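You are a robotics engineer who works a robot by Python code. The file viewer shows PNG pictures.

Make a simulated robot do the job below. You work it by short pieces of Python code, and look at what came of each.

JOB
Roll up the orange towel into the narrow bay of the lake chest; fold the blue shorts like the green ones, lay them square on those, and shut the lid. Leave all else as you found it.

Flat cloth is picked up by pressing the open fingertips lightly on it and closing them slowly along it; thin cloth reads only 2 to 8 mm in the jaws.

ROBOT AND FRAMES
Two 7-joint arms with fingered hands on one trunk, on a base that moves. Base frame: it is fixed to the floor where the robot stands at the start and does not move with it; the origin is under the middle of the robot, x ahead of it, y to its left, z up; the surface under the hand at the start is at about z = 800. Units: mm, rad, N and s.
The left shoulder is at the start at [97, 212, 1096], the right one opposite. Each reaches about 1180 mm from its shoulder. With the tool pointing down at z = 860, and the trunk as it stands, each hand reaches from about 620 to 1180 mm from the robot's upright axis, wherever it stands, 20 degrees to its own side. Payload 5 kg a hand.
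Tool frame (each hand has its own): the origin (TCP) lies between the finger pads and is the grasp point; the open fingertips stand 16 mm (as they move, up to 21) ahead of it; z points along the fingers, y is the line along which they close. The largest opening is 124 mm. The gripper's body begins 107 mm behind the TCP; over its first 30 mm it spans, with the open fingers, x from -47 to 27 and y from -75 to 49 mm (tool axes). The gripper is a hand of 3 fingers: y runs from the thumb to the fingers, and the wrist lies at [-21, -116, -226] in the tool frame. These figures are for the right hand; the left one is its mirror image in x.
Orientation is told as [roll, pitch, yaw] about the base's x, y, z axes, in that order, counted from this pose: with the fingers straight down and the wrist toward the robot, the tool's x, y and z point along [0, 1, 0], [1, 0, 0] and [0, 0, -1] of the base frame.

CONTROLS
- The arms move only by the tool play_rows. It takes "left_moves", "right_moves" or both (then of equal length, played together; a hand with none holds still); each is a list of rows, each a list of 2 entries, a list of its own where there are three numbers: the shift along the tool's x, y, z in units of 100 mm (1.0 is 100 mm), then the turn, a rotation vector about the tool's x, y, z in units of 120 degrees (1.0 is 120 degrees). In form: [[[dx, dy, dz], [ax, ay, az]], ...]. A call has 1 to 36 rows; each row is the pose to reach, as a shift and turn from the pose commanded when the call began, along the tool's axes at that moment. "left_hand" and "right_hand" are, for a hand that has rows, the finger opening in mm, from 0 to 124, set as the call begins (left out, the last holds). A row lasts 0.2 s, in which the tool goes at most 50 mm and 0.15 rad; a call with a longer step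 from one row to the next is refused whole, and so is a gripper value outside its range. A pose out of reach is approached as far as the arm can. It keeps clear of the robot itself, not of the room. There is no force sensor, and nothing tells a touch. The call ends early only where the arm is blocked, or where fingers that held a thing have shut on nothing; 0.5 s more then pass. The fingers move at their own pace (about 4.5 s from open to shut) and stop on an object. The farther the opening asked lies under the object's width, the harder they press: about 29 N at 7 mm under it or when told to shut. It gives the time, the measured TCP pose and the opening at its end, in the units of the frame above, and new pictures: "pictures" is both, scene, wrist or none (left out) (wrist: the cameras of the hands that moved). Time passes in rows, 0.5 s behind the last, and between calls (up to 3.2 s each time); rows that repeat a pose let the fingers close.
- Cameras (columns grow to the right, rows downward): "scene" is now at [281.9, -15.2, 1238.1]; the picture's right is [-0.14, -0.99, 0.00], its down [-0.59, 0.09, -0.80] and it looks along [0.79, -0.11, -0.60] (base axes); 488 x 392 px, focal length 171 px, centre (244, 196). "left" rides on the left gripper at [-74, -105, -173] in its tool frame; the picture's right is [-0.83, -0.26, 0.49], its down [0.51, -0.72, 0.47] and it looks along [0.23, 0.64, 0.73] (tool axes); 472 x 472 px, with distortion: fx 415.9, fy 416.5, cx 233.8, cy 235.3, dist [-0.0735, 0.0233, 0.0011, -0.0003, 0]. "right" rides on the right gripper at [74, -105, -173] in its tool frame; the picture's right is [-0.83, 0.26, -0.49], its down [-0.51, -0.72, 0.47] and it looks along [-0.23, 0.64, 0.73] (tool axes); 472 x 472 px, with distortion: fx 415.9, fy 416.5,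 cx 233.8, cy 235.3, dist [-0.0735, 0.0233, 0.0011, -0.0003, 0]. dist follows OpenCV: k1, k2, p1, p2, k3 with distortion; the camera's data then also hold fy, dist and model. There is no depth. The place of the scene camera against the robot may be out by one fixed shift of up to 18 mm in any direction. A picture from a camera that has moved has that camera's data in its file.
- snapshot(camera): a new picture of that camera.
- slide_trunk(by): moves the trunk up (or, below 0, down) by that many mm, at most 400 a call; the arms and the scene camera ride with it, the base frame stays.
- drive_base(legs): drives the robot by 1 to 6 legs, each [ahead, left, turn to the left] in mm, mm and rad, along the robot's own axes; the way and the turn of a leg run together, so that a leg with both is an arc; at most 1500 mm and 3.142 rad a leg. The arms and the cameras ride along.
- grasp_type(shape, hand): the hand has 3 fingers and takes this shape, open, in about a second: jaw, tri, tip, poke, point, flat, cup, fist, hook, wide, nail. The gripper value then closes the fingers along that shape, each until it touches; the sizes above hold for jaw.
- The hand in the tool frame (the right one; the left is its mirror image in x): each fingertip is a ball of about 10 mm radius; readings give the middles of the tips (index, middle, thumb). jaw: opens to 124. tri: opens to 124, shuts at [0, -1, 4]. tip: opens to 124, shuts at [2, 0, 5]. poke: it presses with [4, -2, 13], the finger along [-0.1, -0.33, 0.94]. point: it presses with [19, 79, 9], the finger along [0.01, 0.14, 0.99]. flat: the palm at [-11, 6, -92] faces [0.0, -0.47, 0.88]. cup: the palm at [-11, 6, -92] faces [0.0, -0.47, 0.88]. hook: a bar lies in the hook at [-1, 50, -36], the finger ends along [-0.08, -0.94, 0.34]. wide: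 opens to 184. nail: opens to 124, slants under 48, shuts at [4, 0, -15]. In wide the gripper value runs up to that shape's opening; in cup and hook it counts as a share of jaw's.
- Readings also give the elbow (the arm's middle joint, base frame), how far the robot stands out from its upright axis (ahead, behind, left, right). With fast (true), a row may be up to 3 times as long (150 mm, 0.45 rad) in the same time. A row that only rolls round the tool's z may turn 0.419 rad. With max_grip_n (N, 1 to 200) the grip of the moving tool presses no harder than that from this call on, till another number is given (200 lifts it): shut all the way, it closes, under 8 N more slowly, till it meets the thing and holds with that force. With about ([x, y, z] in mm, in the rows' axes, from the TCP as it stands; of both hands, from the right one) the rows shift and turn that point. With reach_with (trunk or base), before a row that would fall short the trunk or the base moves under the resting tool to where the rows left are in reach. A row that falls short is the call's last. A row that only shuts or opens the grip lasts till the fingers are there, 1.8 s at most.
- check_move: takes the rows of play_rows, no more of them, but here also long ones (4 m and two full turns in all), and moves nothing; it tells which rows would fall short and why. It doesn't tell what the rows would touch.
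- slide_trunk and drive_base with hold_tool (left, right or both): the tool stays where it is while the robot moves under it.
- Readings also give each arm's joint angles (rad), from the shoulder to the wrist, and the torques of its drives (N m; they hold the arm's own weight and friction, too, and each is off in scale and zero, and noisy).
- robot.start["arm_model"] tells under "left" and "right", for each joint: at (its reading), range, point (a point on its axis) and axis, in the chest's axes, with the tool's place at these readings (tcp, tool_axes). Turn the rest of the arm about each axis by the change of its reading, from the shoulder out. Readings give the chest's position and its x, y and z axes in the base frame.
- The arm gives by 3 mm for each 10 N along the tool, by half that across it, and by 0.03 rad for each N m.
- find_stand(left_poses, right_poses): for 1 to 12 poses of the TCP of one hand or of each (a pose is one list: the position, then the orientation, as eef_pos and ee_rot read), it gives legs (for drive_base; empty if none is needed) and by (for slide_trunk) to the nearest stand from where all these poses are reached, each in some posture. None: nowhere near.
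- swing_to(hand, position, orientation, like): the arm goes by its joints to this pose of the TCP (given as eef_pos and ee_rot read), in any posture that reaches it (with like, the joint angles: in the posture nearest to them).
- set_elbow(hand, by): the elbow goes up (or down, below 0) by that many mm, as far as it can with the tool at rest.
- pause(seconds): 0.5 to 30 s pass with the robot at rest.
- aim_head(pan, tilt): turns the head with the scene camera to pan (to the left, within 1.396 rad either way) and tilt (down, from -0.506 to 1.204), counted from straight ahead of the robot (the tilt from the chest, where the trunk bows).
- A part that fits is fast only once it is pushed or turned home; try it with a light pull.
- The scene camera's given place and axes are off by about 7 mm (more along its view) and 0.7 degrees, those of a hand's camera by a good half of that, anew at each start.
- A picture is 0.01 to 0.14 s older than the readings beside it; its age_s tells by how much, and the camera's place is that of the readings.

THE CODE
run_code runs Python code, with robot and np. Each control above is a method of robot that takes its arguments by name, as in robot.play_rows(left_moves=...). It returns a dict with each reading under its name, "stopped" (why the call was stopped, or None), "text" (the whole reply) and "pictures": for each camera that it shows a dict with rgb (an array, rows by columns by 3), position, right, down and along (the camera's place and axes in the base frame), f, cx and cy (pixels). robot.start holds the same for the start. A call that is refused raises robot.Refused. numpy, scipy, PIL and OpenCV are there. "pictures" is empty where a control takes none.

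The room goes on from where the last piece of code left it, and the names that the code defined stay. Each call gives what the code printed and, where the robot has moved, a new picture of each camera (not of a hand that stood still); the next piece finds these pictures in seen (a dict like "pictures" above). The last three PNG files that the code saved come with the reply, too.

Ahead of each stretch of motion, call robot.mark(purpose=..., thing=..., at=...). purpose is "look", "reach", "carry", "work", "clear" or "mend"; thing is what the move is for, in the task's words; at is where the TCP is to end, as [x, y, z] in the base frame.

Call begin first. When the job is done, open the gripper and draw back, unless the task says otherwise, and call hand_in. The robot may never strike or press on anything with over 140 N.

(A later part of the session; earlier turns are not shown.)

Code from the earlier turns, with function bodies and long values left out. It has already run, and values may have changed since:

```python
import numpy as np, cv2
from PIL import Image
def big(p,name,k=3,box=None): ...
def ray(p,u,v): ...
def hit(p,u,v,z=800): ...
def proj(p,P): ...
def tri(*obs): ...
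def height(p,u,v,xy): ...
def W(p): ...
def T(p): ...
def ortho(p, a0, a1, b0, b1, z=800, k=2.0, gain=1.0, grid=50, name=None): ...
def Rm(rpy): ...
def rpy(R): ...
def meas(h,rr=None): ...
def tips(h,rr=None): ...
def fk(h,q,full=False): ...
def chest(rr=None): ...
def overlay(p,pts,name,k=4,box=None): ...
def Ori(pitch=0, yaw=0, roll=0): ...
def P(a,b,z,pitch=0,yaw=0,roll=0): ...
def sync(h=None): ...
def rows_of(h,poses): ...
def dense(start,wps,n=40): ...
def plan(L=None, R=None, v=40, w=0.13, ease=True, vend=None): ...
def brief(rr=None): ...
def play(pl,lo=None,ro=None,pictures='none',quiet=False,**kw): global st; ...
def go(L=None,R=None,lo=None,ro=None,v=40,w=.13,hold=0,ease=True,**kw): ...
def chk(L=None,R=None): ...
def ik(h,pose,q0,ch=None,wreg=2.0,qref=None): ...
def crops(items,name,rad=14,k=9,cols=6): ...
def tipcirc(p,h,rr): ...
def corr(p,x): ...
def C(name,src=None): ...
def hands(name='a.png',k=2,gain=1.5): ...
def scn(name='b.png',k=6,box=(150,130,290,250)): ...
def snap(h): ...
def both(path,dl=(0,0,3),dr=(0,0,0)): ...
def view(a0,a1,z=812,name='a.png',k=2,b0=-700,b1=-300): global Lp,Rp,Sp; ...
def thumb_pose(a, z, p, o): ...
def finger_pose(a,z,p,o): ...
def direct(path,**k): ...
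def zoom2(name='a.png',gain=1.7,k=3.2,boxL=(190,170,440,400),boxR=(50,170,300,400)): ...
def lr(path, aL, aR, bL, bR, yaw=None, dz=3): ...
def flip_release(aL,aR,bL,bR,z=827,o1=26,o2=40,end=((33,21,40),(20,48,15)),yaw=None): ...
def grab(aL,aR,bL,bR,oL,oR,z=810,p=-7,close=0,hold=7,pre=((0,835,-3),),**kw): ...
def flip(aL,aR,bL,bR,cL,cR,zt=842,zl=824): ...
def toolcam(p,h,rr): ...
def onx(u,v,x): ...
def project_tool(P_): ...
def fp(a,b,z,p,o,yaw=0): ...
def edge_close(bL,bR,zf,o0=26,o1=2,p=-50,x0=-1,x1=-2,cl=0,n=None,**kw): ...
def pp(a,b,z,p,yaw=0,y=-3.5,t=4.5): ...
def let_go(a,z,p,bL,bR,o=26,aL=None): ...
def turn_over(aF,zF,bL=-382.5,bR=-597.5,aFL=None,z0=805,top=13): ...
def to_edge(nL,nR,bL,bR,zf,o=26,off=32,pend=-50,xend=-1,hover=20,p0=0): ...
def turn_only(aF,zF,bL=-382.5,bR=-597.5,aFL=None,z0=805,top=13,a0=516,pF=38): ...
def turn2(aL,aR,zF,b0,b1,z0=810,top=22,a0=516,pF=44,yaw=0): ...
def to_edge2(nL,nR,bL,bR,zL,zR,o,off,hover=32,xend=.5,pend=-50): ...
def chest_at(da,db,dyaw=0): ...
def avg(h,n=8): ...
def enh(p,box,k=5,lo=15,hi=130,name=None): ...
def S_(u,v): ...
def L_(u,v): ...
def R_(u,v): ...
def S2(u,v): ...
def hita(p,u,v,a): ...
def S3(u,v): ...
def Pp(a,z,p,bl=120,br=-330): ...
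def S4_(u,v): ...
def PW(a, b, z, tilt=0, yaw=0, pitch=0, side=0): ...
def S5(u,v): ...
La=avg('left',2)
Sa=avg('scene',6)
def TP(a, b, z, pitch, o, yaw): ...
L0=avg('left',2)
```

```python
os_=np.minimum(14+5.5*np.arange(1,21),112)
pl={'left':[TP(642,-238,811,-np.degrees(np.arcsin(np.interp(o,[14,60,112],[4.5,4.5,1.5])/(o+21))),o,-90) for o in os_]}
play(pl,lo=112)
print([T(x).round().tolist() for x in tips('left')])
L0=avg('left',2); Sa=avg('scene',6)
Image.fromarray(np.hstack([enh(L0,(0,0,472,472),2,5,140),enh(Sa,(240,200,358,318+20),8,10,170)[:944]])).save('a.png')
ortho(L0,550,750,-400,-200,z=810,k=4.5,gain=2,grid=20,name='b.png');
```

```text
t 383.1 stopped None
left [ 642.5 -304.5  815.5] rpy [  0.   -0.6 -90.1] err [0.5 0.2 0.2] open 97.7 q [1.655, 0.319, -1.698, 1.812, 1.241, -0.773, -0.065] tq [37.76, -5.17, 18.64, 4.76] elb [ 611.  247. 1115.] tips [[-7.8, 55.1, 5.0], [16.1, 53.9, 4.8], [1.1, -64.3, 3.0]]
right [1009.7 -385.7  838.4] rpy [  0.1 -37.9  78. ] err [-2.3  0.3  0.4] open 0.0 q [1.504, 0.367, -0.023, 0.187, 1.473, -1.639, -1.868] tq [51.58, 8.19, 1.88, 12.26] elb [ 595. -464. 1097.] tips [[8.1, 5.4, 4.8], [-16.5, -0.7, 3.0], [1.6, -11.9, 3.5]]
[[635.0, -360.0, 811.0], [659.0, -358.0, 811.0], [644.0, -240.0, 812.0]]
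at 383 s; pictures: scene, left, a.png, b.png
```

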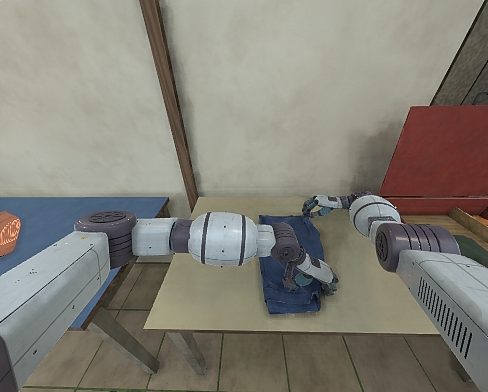

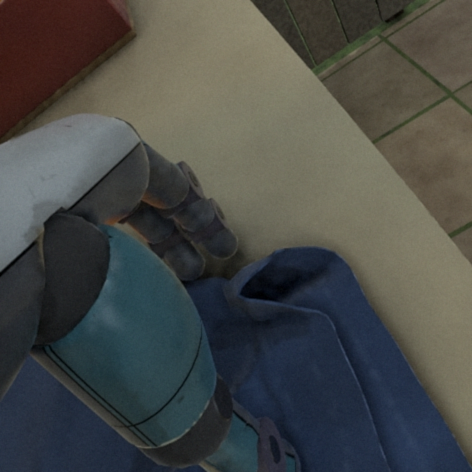

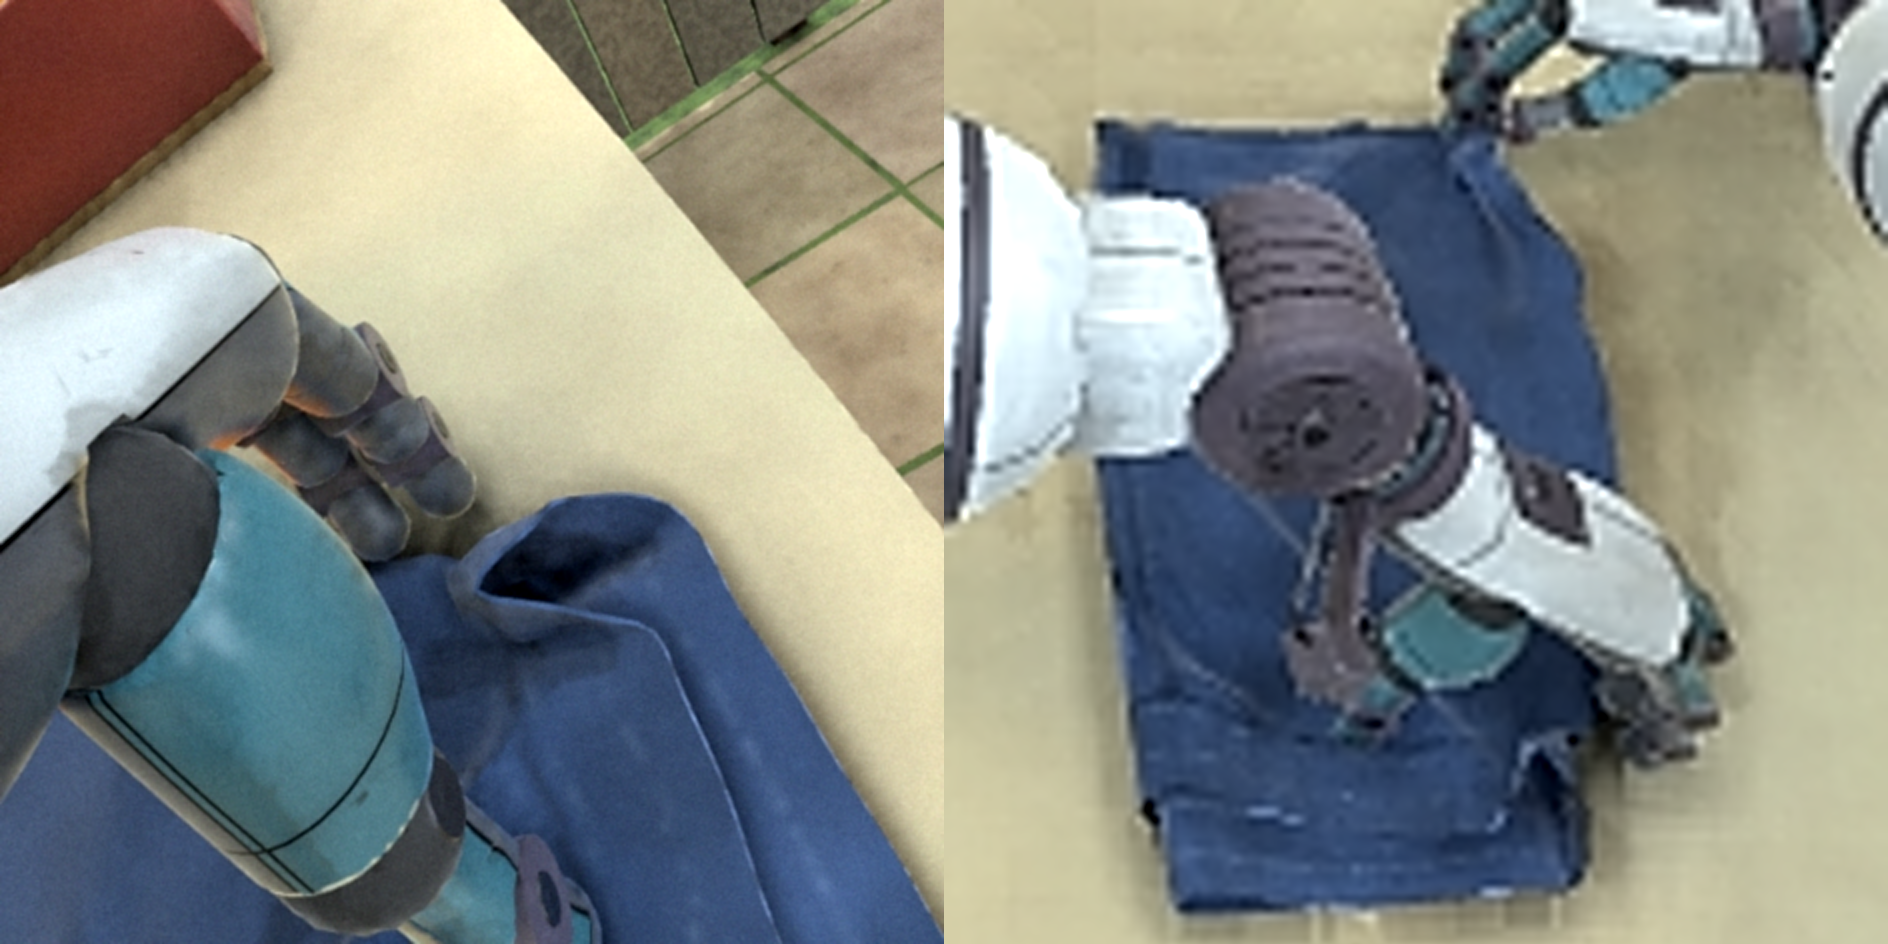

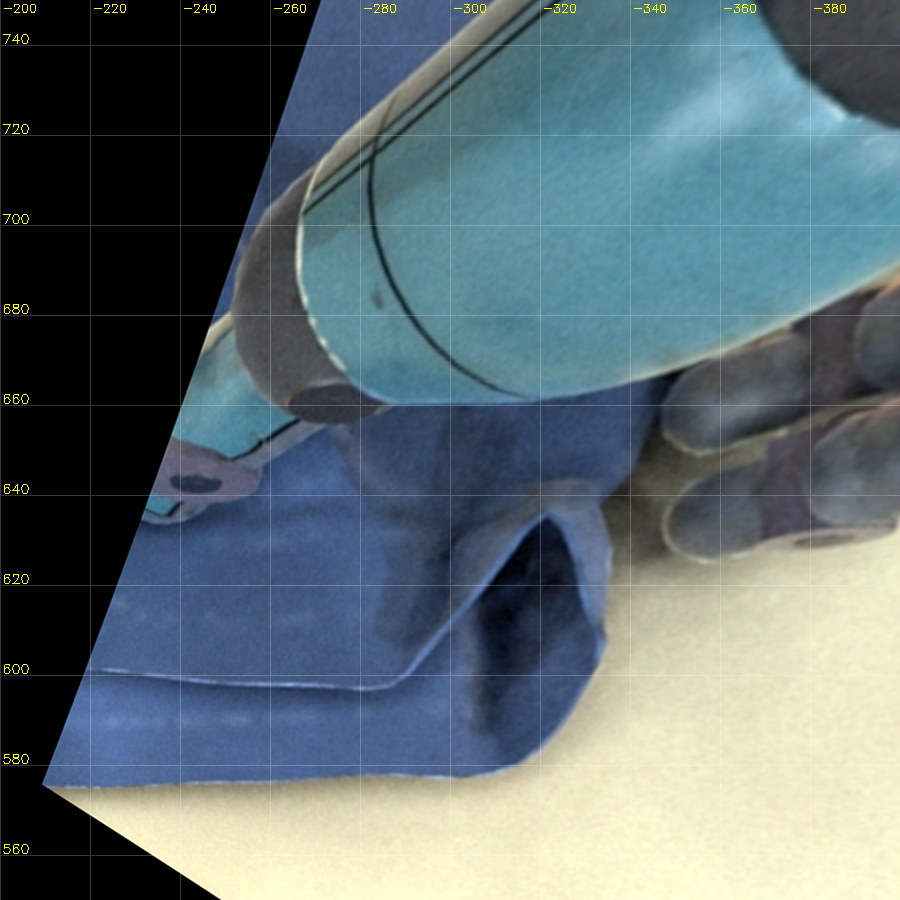

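```python
X,e=tri((L0,470/2,590/2),(Sa,240+(1540-944)/8,200+738/8)); print(T(X),e)
Sa=avg('scene',10); enh(Sa,(290,275,340,320),18,10,150,'a.png')
ortho(Sa,540,1100,-480,-80,z=812,k=2,gain=1.5,name='b.png');
```

```text
[ 632.7  -313.14  823.9 ] [0.4, 0.4]
at 383 s; pictures: a.png, b.png
```

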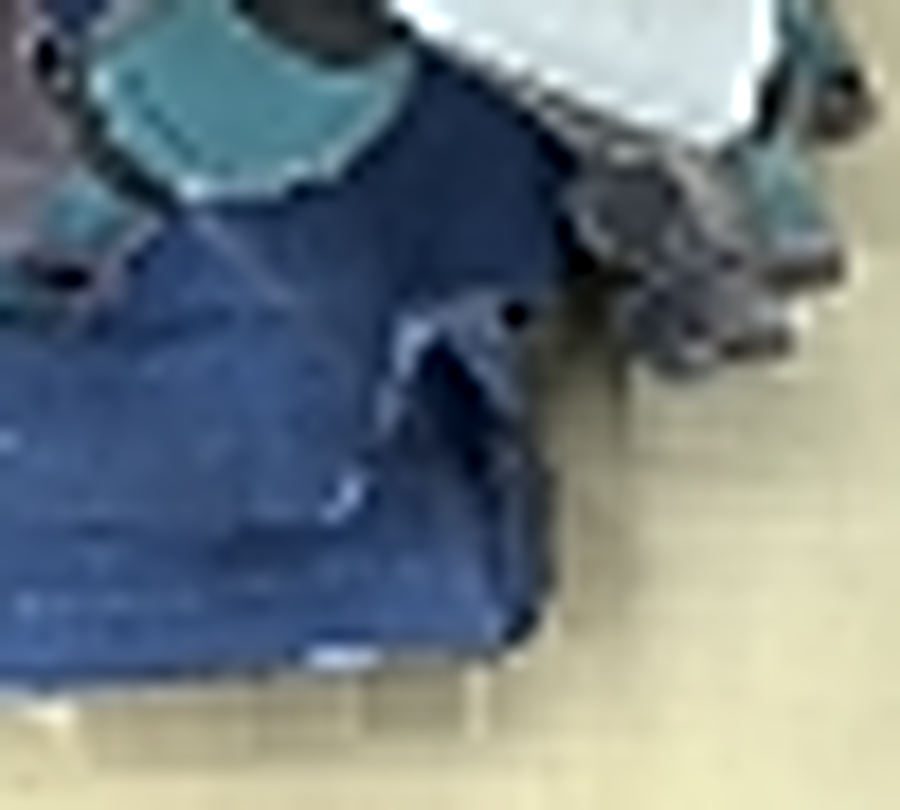

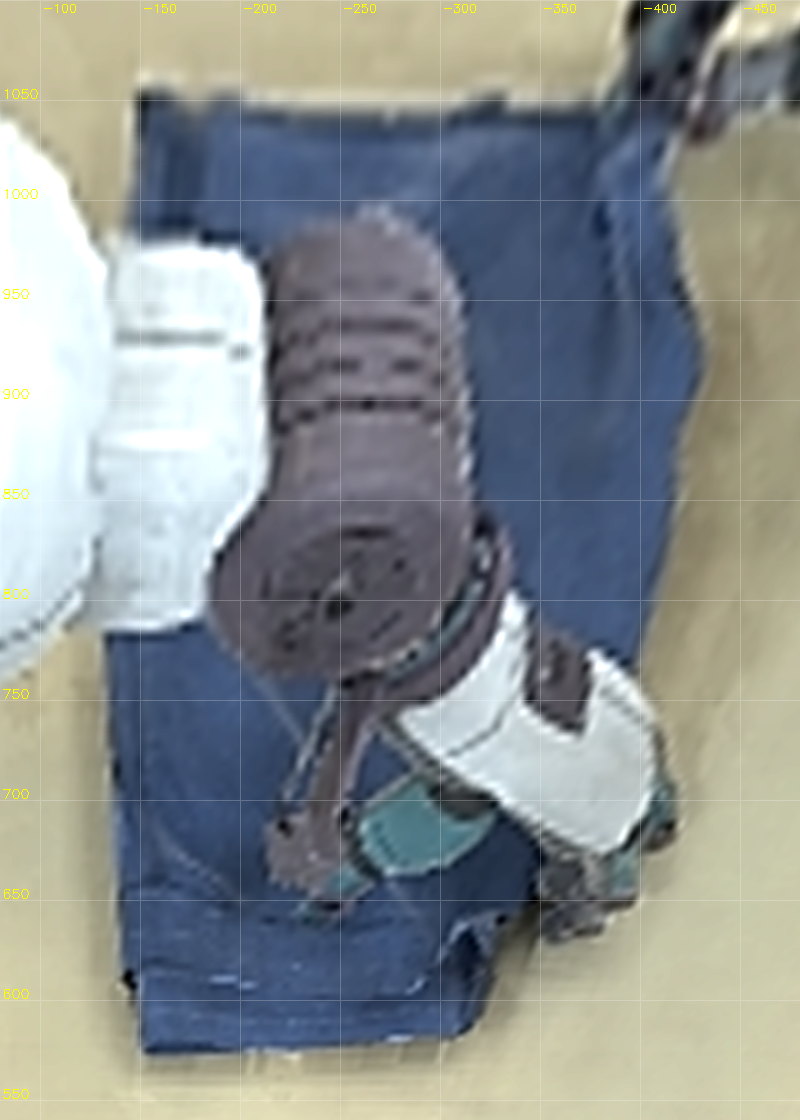

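```python
robot.mark(purpose='mend',thing='blue shorts (take the top waist corner again)',at=W([622,-315,822]).tolist())
go(L=[P(640,-312,826,0,-90)],v=8,quiet=True)
go(L=[P(620,-320,826,0,-90),P(620,-318,821.5,0,-90)],lo=0,v=[5,1.2],hold=12)
L0=avg('left',2)
go(L=[P(612,-312,850,0,-90)],v=12)
La=avg('left',2); Sa=avg('scene',6)
Image.fromarray(np.hstack([enh(L0,(100,130,472,472),1.8,5,140),enh(La,(100,130,472,472),1.8,5,140),enh(Sa,(240,230,342,332),6.05,10,170)[:616]])).save('a.png')
```

```text
t 388.8 stopped None
left [ 620.5 -318.   821.6] rpy [ -0.1   0.  -90.1] err [0.5 0.  0.1] open 0.0 q [1.649, 0.295, -1.695, 1.847, 1.185, -0.806, 0.014] tq [37.42, -4.15, 17.99, 4.74] elb [ 614.  235. 1112.] tips [[-10.0, 1.1, 3.4], [16.9, 2.8, 4.1], [3.7, -14.8, 4.7]]
right [1009.6 -385.8  838.4] rpy [  0.1 -37.9  78. ] err [-2.4  0.2  0.4] open 0.0 q [1.506, 0.367, -0.023, 0.183, 1.471, -1.639, -1.869] tq [51.13, 8.45, 2.27, 12.41] elb [ 595. -464. 1097.] tips [[8.1, 5.4, 4.8], [-16.5, -0.7, 3.0], [1.6, -11.9, 3.5]]
t 390.0 stopped None
left [ 612.5 -312.   849.5] rpy [  0.   -0.1 -90.1] err [ 0.5 -0.  -0.5] open 0.0 q [1.684, 0.312, -1.682, 1.902, 1.196, -0.829, 0.051] tq [38.38, -4.45, 18.69, 4.77] elb [ 617.  243. 1128.] tips [[-8.2, 2.7, 5.4], [16.9, 2.8, 4.1], [4.1, -14.2, 2.8]]
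right [1009.6 -385.5  838.3] rpy [  0.1 -37.9  78. ] err [-2.4  0.5  0.3] open 0.0 q [1.499, 0.365, -0.012, 0.197, 1.464, -1.641, -1.862] tq [51.84, 8.78, 2.06, 12.53] elb [ 594. -464. 1094.] tips [[8.1, 5.4, 4.8], [-16.5, -0.7, 3.0], [1.6, -11.9, 3.5]]
at 390 s; pictures: scene, left, a.png
```

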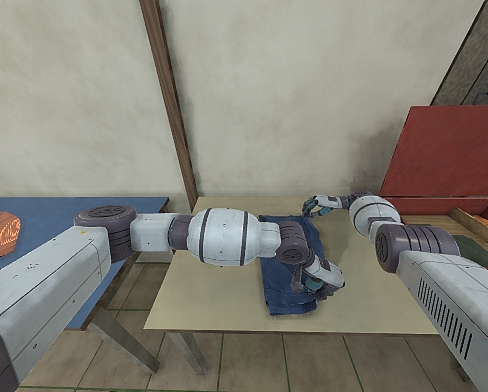

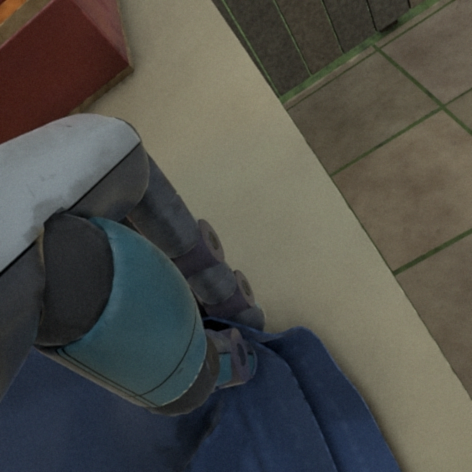

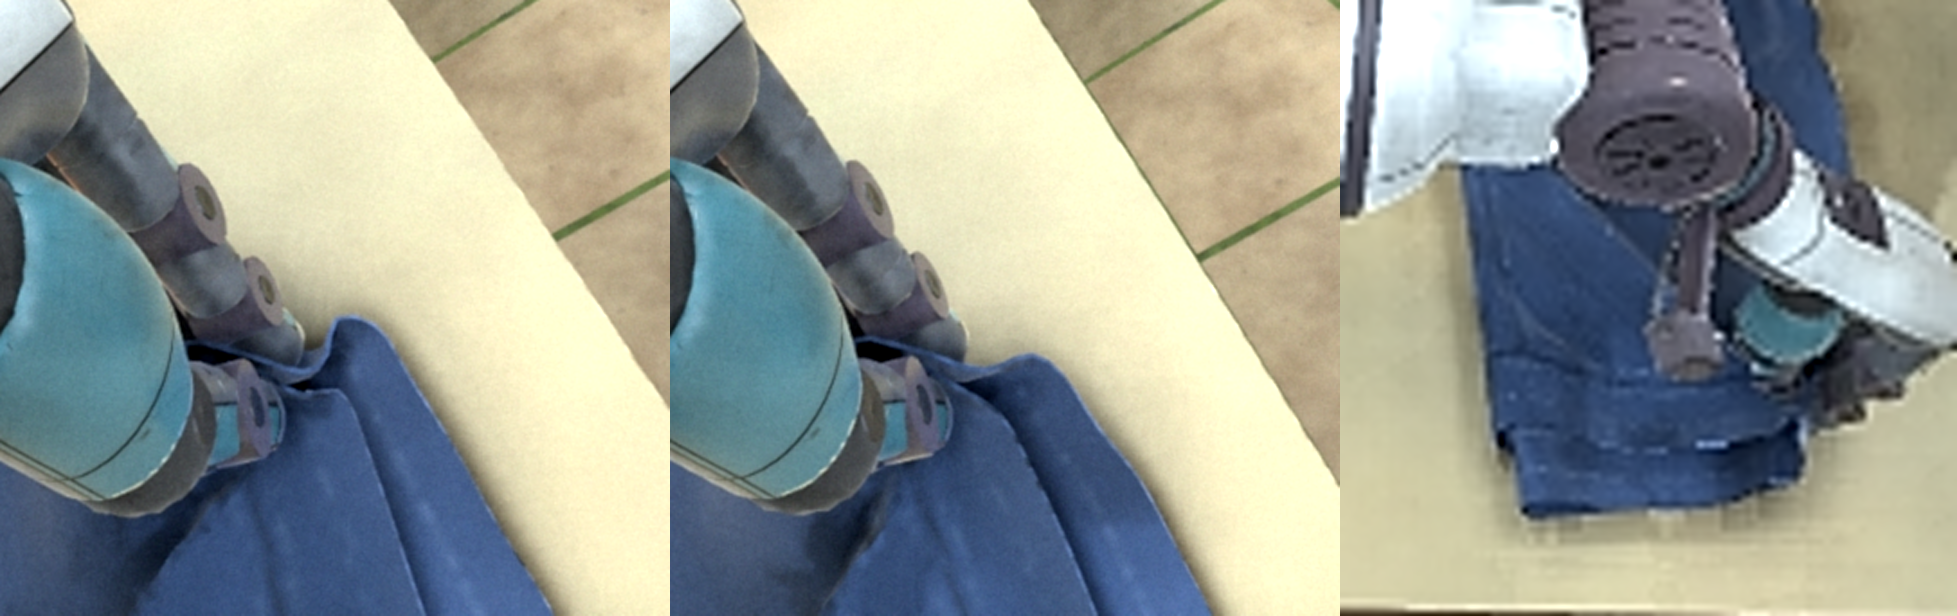

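```python
robot.mark(purpose='mend',thing='blue shorts (lay the top leg again)',at=W([1010,-175,1040]).tolist())
def arc(ph,yl):
    c,s=np.cos(np.radians(ph)),np.sin(np.radians(ph)); f=(ph-105)/63
    return P(603,-133+148*c,814+146*s,12*f,yl),P(1010,-111+245*c,808+240*s,-12-22*f,72)
ws=[arc(150,-90),arc(128,-90),arc(106,-90)]
ws[0]=(P(606,-275,890,4,-90),P(1010,-335,925,-26,74))
go(L=[w[0] for w in ws],R=[w[1] for w in ws],v=26)
La,Ra=avg('left',2),avg('right',2); Sa=avg('scene',6)
Image.fromarray(np.hstack([enh(La,(0,0,472,472),2,5,150),enh(Ra,(0,0,472,472),2,5,150)])).save('a.png')
enh(Sa,(200,150,370,330),6,10,170,'b.png');
```

```text
t 393.2 stopped None
left [ 604.2 -173.8  954. ] rpy [ -0.2   0.4 -90.1] err [ 1.2  0.  -0.3] open 0.0 q [1.815, 0.623, -1.6, 2.166, 1.41, -0.904, -0.049] tq [35.58, -1.62, 17.85, 3.04] elb [ 575.  380. 1200.] tips [[-8.2, 2.7, 5.4], [16.9, 2.8, 4.1], [4.1, -14.2, 2.8]]
right [1009.5 -179.1 1038.3] rpy [ -0.1 -12.5  71.9] err [-0.5 -0.6 -0.4] open 0.0 q [1.389, 0.239, -0.26, 1.199, 1.138, -1.588, -0.857] tq [51.37, 3.12, 7.47, 11.55] elb [ 587. -398. 1037.] tips [[8.1, 5.4, 4.8], [-16.5, -0.7, 3.0], [1.6, -11.9, 3.5]]
at 394 s; pictures: scene, right, left, a.png, b.png
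```

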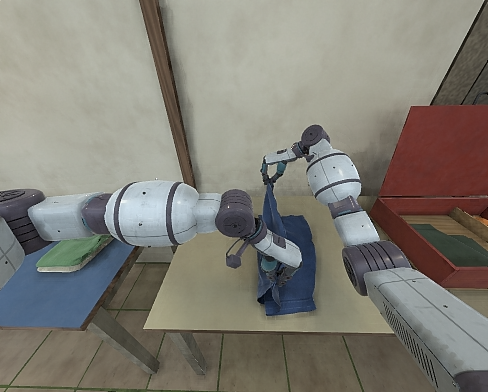

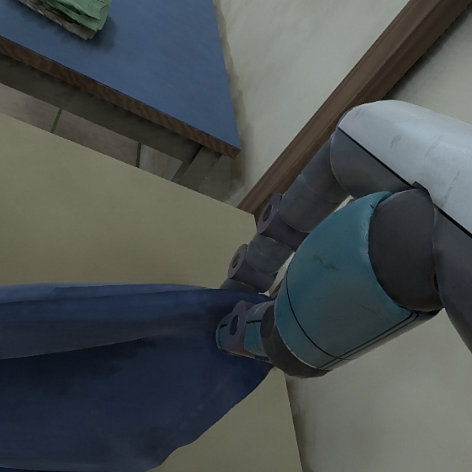

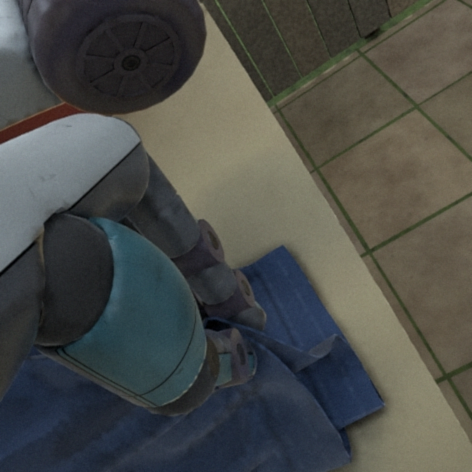

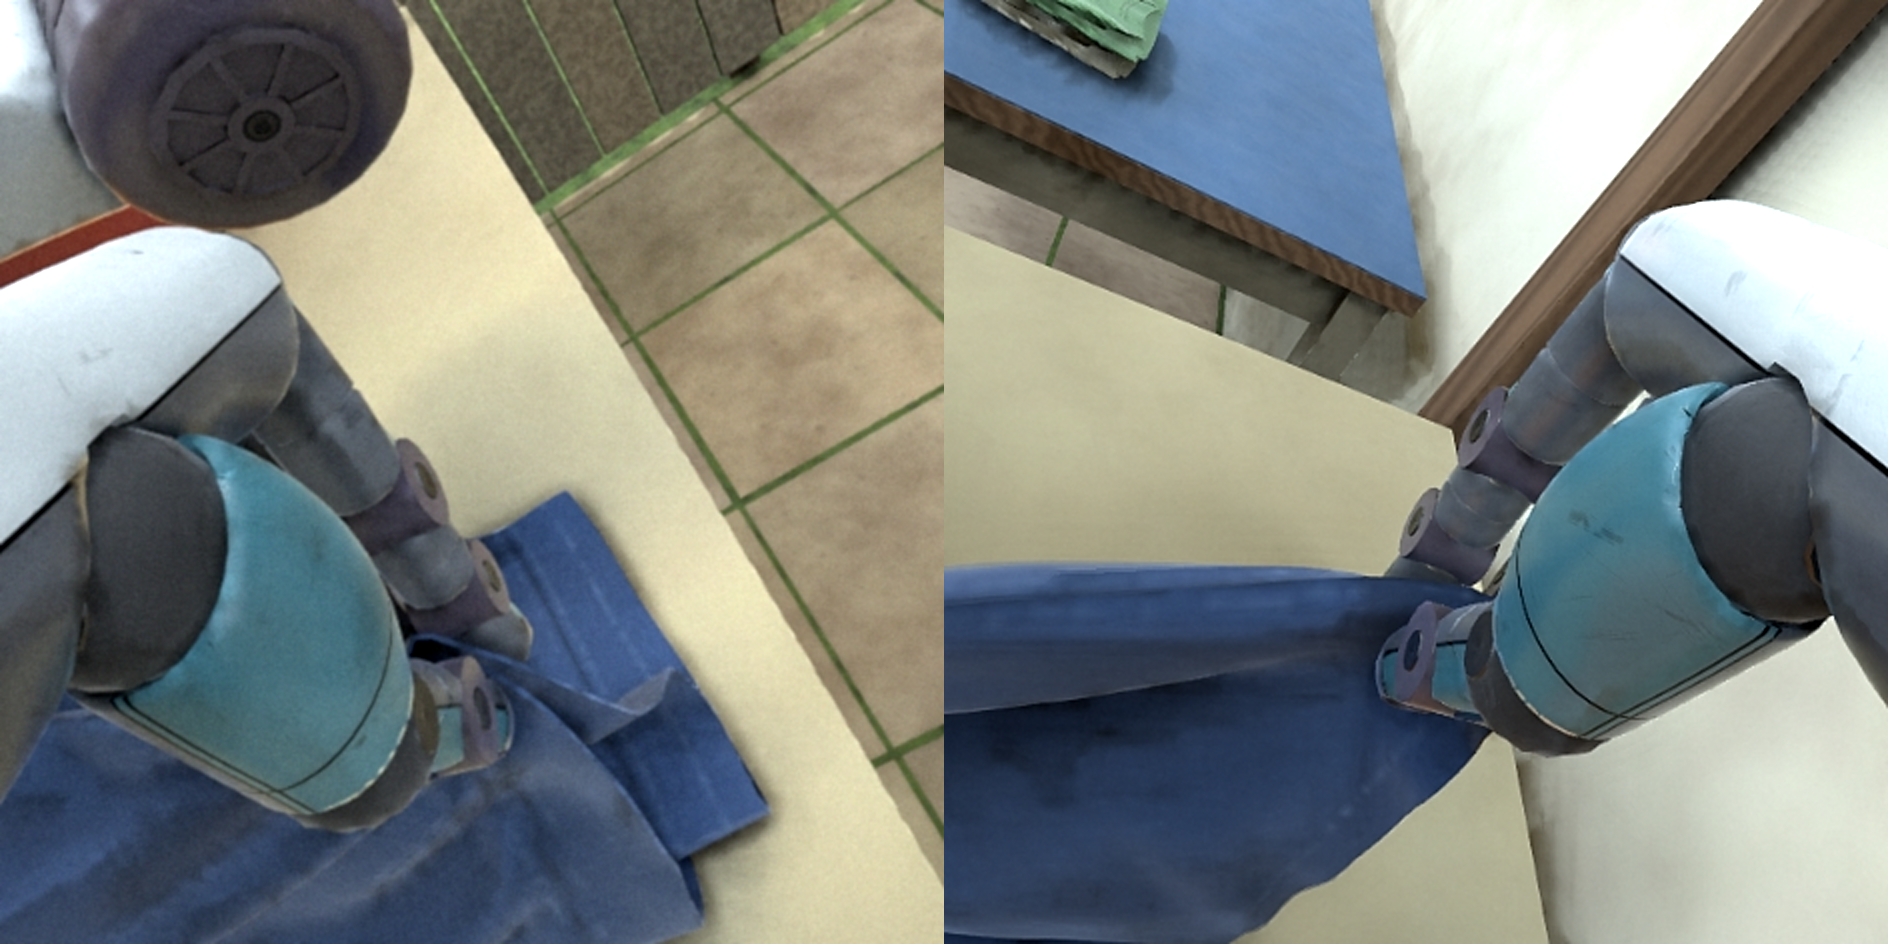

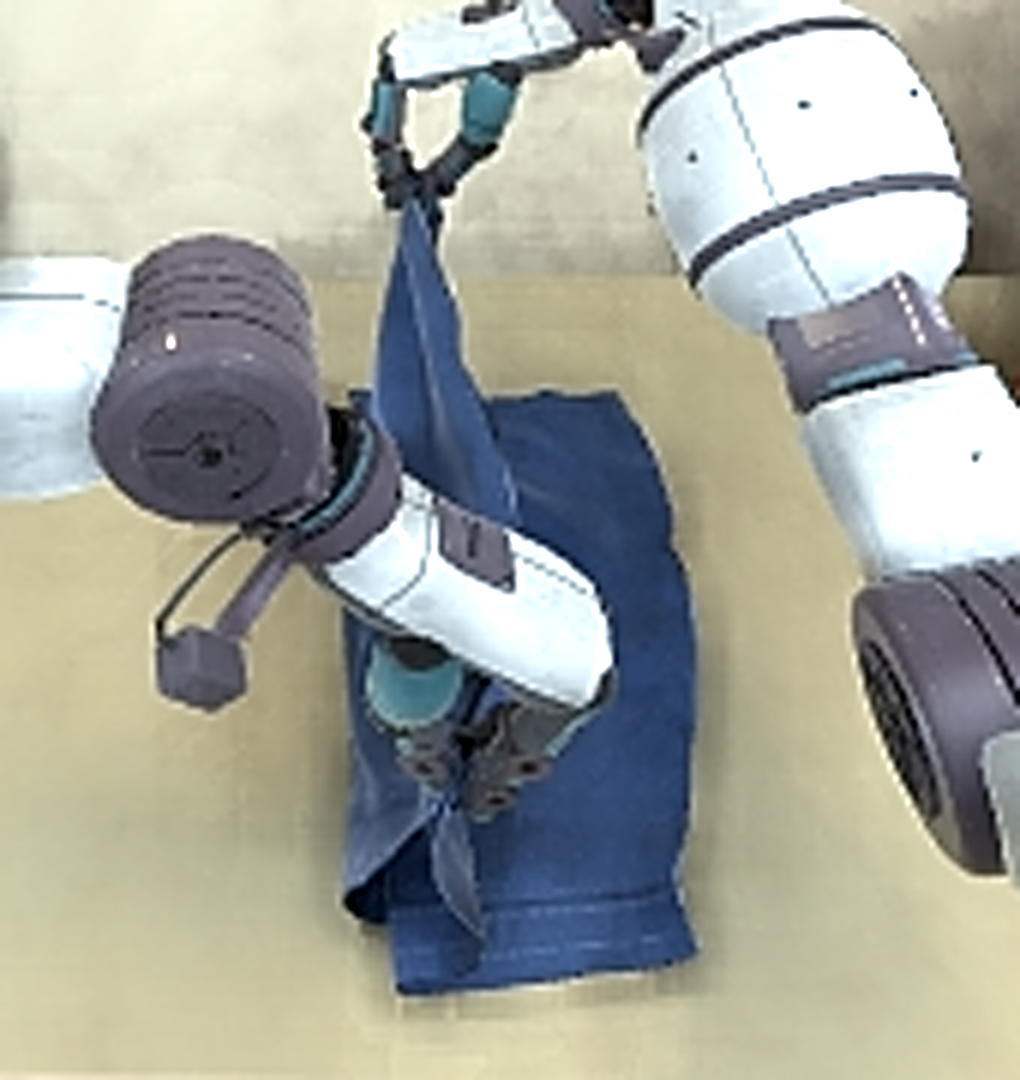

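```python
Image.fromarray(np.hstack([ortho(La,540,800,-380,-80,z=806,k=3,gain=2,grid=20)[:780],ortho(Sa,540,1100,-460,-60,z=806,k=780/560+.002,gain=1.5)[:780]])).save('a.png')
enh(La,(180,220,420,472),4,5,130,'b.png');
```

```text
at 394 s; pictures: a.png, b.png
```

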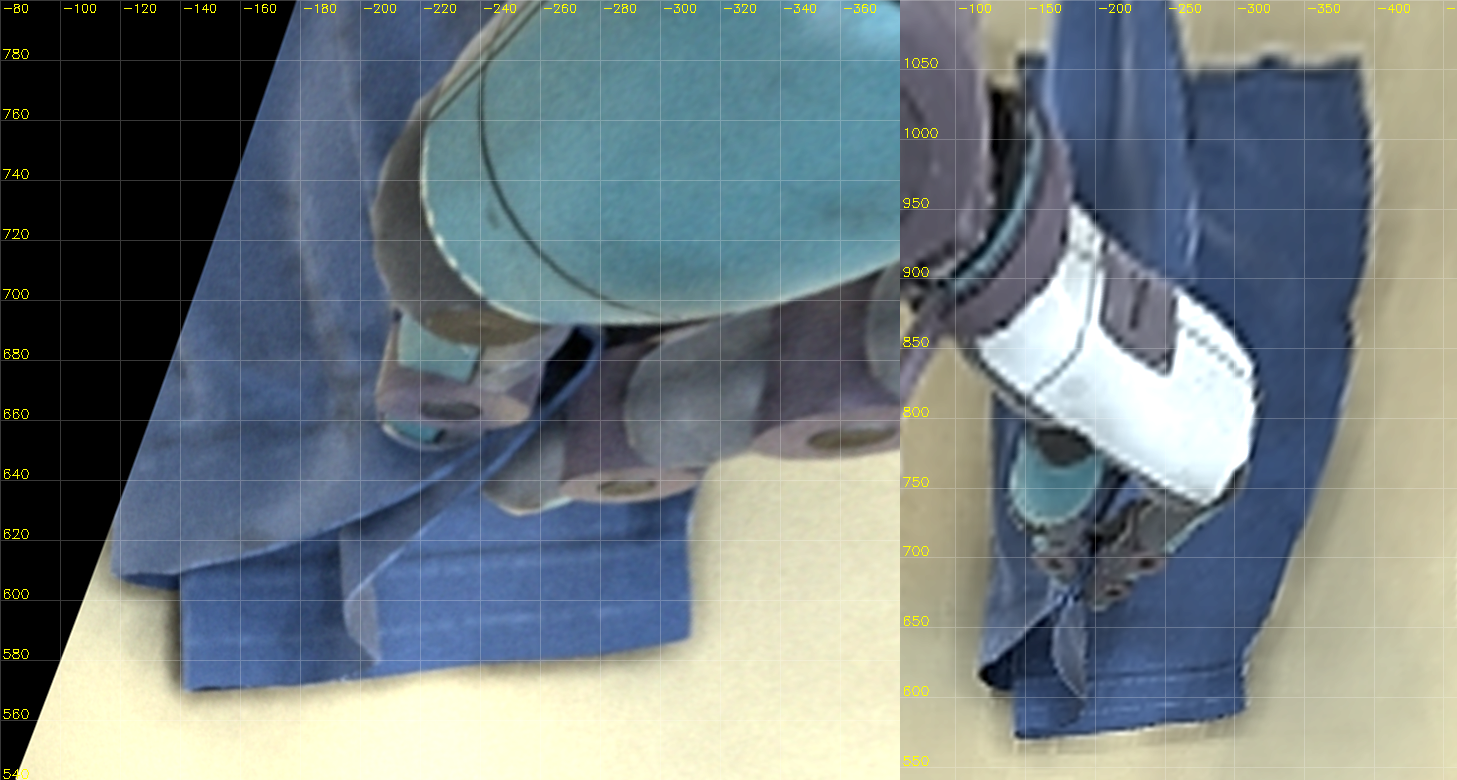

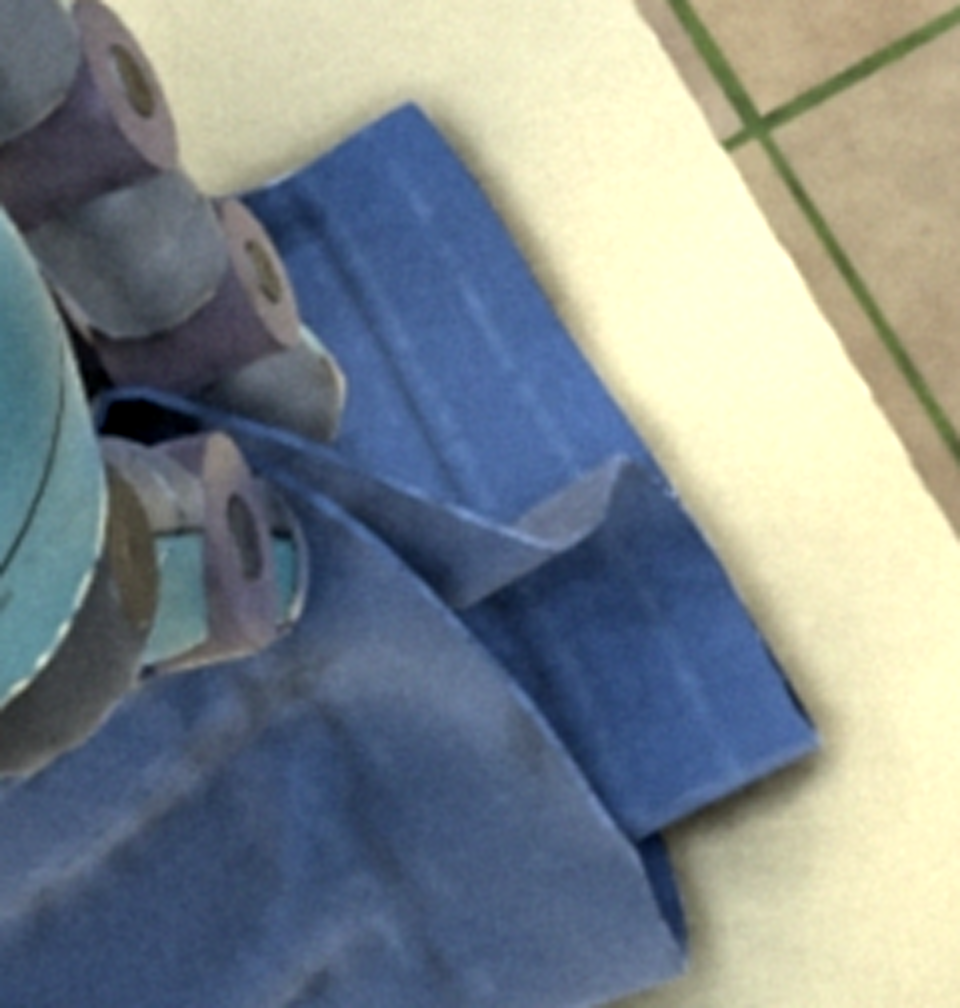

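```python
def arc(ph,yl):
    c,s=np.cos(np.radians(ph)),np.sin(np.radians(ph)); f=(ph-105)/63
    return P(601,-133+150*c,814+146*s,14*f,yl),P(1011,-111+245*c,808+240*s,-12-24*f,72)
ws=[arc(125,-95),arc(142,-103),arc(158,-112)]
go(L=[w[0] for w in ws],R=[w[1] for w in ws],v=24)
La,Ra=avg('left',2),avg('right',2); Sa=avg('scene',6)
Image.fromarray(np.hstack([enh(La,(0,0,472,472),2,5,150),enh(Ra,(0,0,472,472),2,5,150)])).save('a.png')
enh(Sa,(200,150,370,330),6,10,170,'b.png');
```

```text
t 397.2 stopped None
left [ 601.3 -272.5  868.9] rpy [  -0.1   11.9 -112. ] err [ 0.3 -0.4  0.2] open 0.0 q [1.796, 0.26, -1.716, 1.871, 1.494, -1.033, -0.382] tq [37.98, -3.49, 18.52, 2.43] elb [ 636.  220. 1178.] tips [[-8.3, 3.8, 4.7], [16.9, 2.8, 4.1], [4.6, -14.1, 3.4]]
right [1010.7 -338.7  897.7] rpy [ -0.2 -32.2  72.2] err [-0.3 -0.5 -0.2] open 0.0 q [1.227, 0.344, 0.005, 0.904, 1.429, -1.529, -1.381] tq [47.17, 10.67, 3.63, 13.63] elb [ 533. -455.  988.] tips [[8.1, 5.4, 4.8], [-16.5, -0.7, 3.0], [1.6, -11.9, 3.5]]
at 398 s; pictures: scene, right, left, a.png, b.png
```

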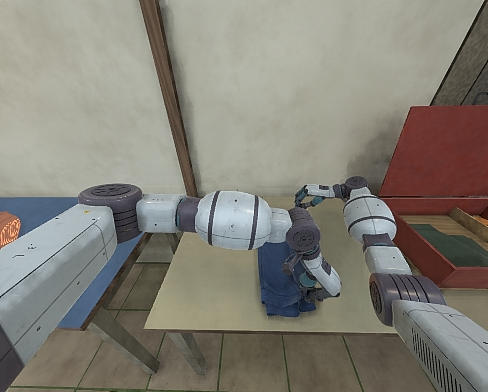

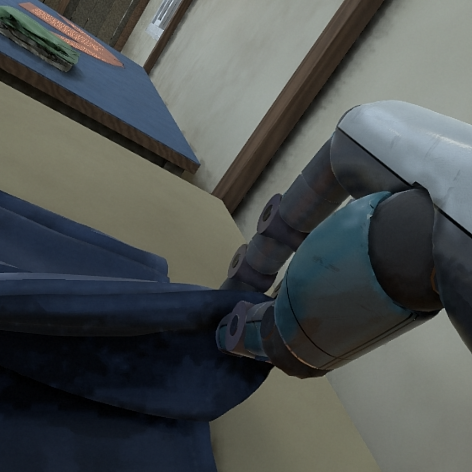

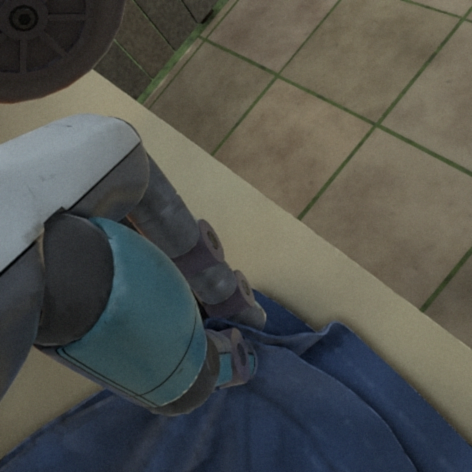

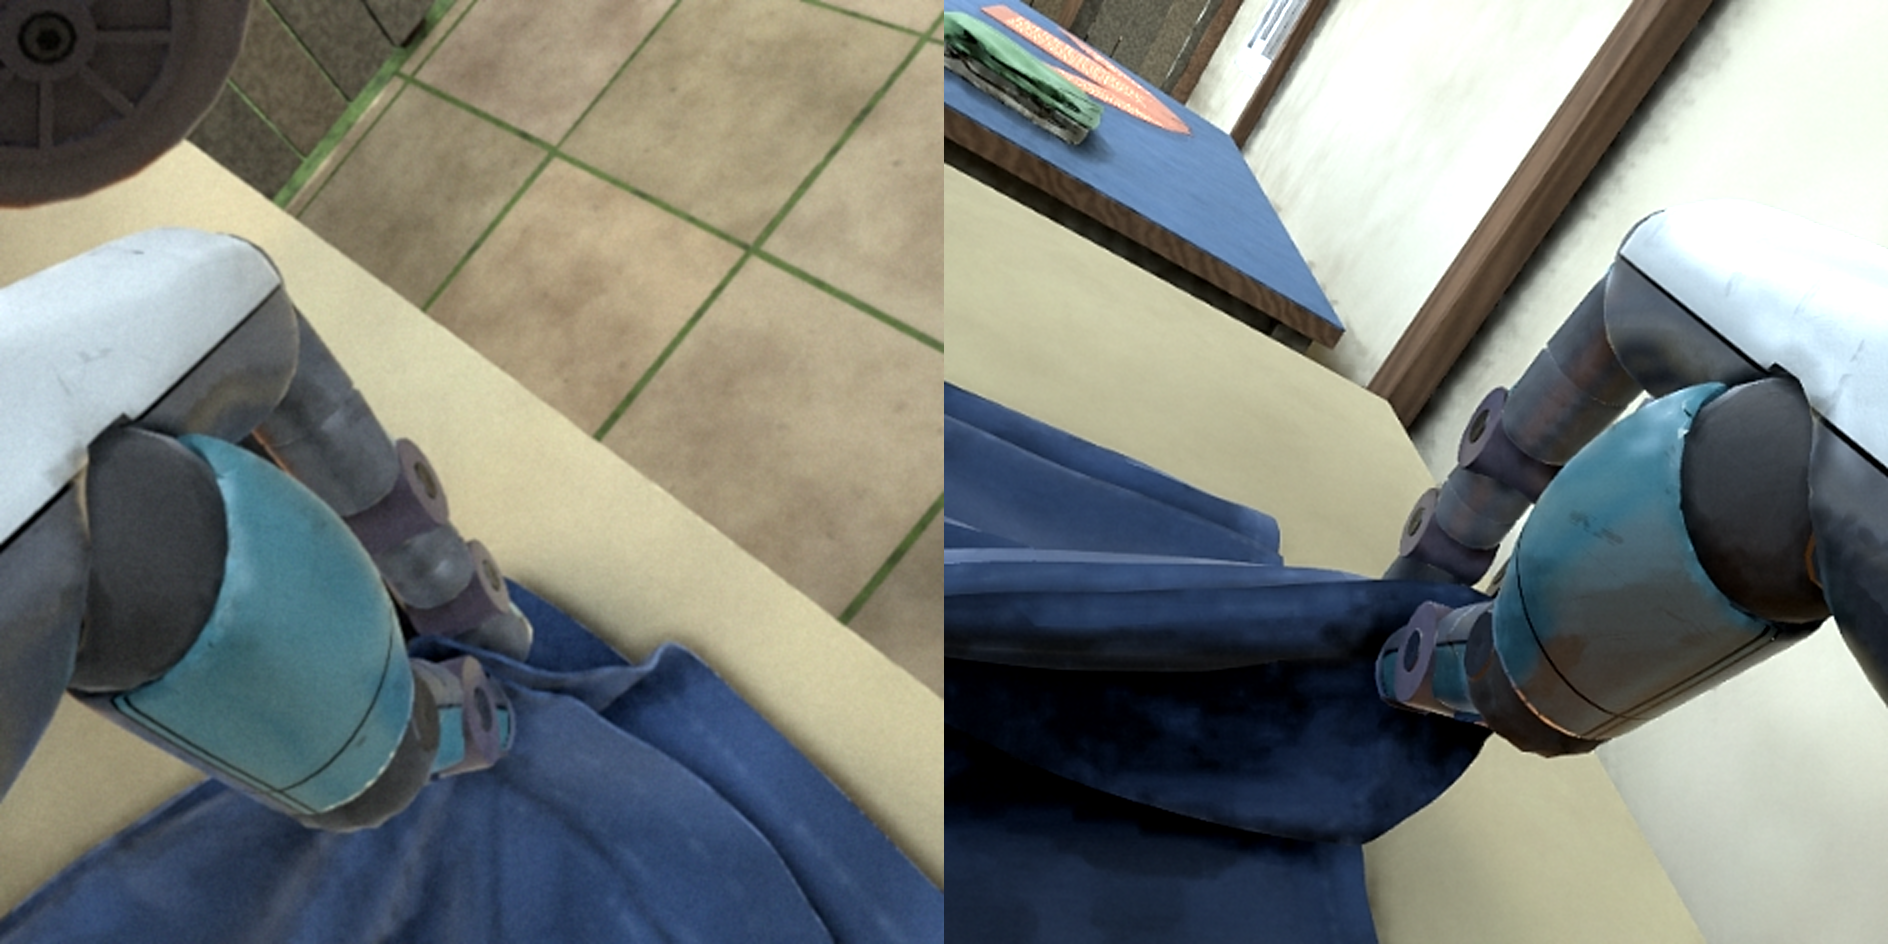

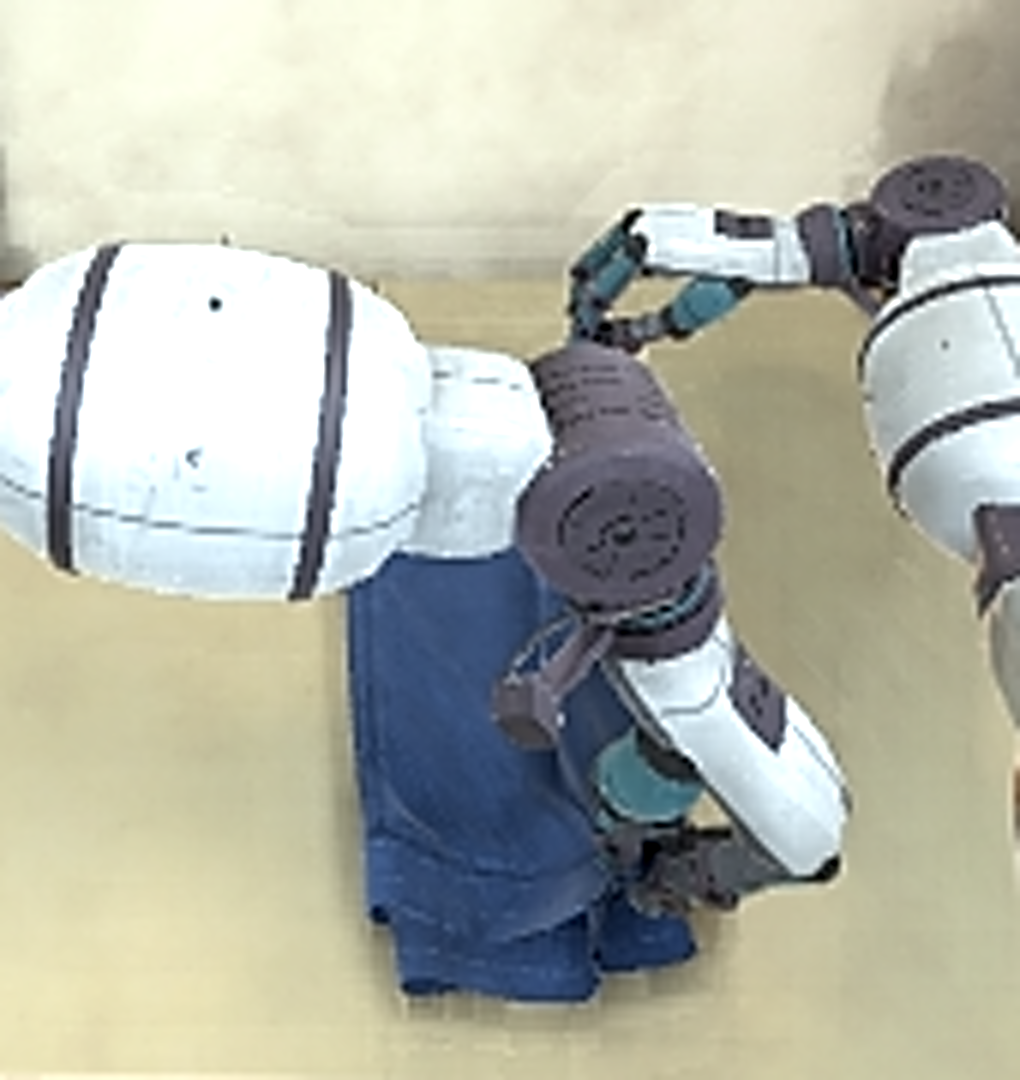

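```python
Image.fromarray(np.hstack([ortho(Ra,820,1120,-420,-60,z=810,k=2.6,gain=3.2,grid=50),ortho(La,520,820,-380,-100,z=812,k=2.6,gain=2,grid=50)])).save('b.png')
enh(Ra,(0,150,300,472),3.5,3,90,'a.png'); print(T(np.array(Ra['position'])))
```

```text
[ 882.45 -494.28  984.88]
at 398 s; pictures: b.png, a.png
```

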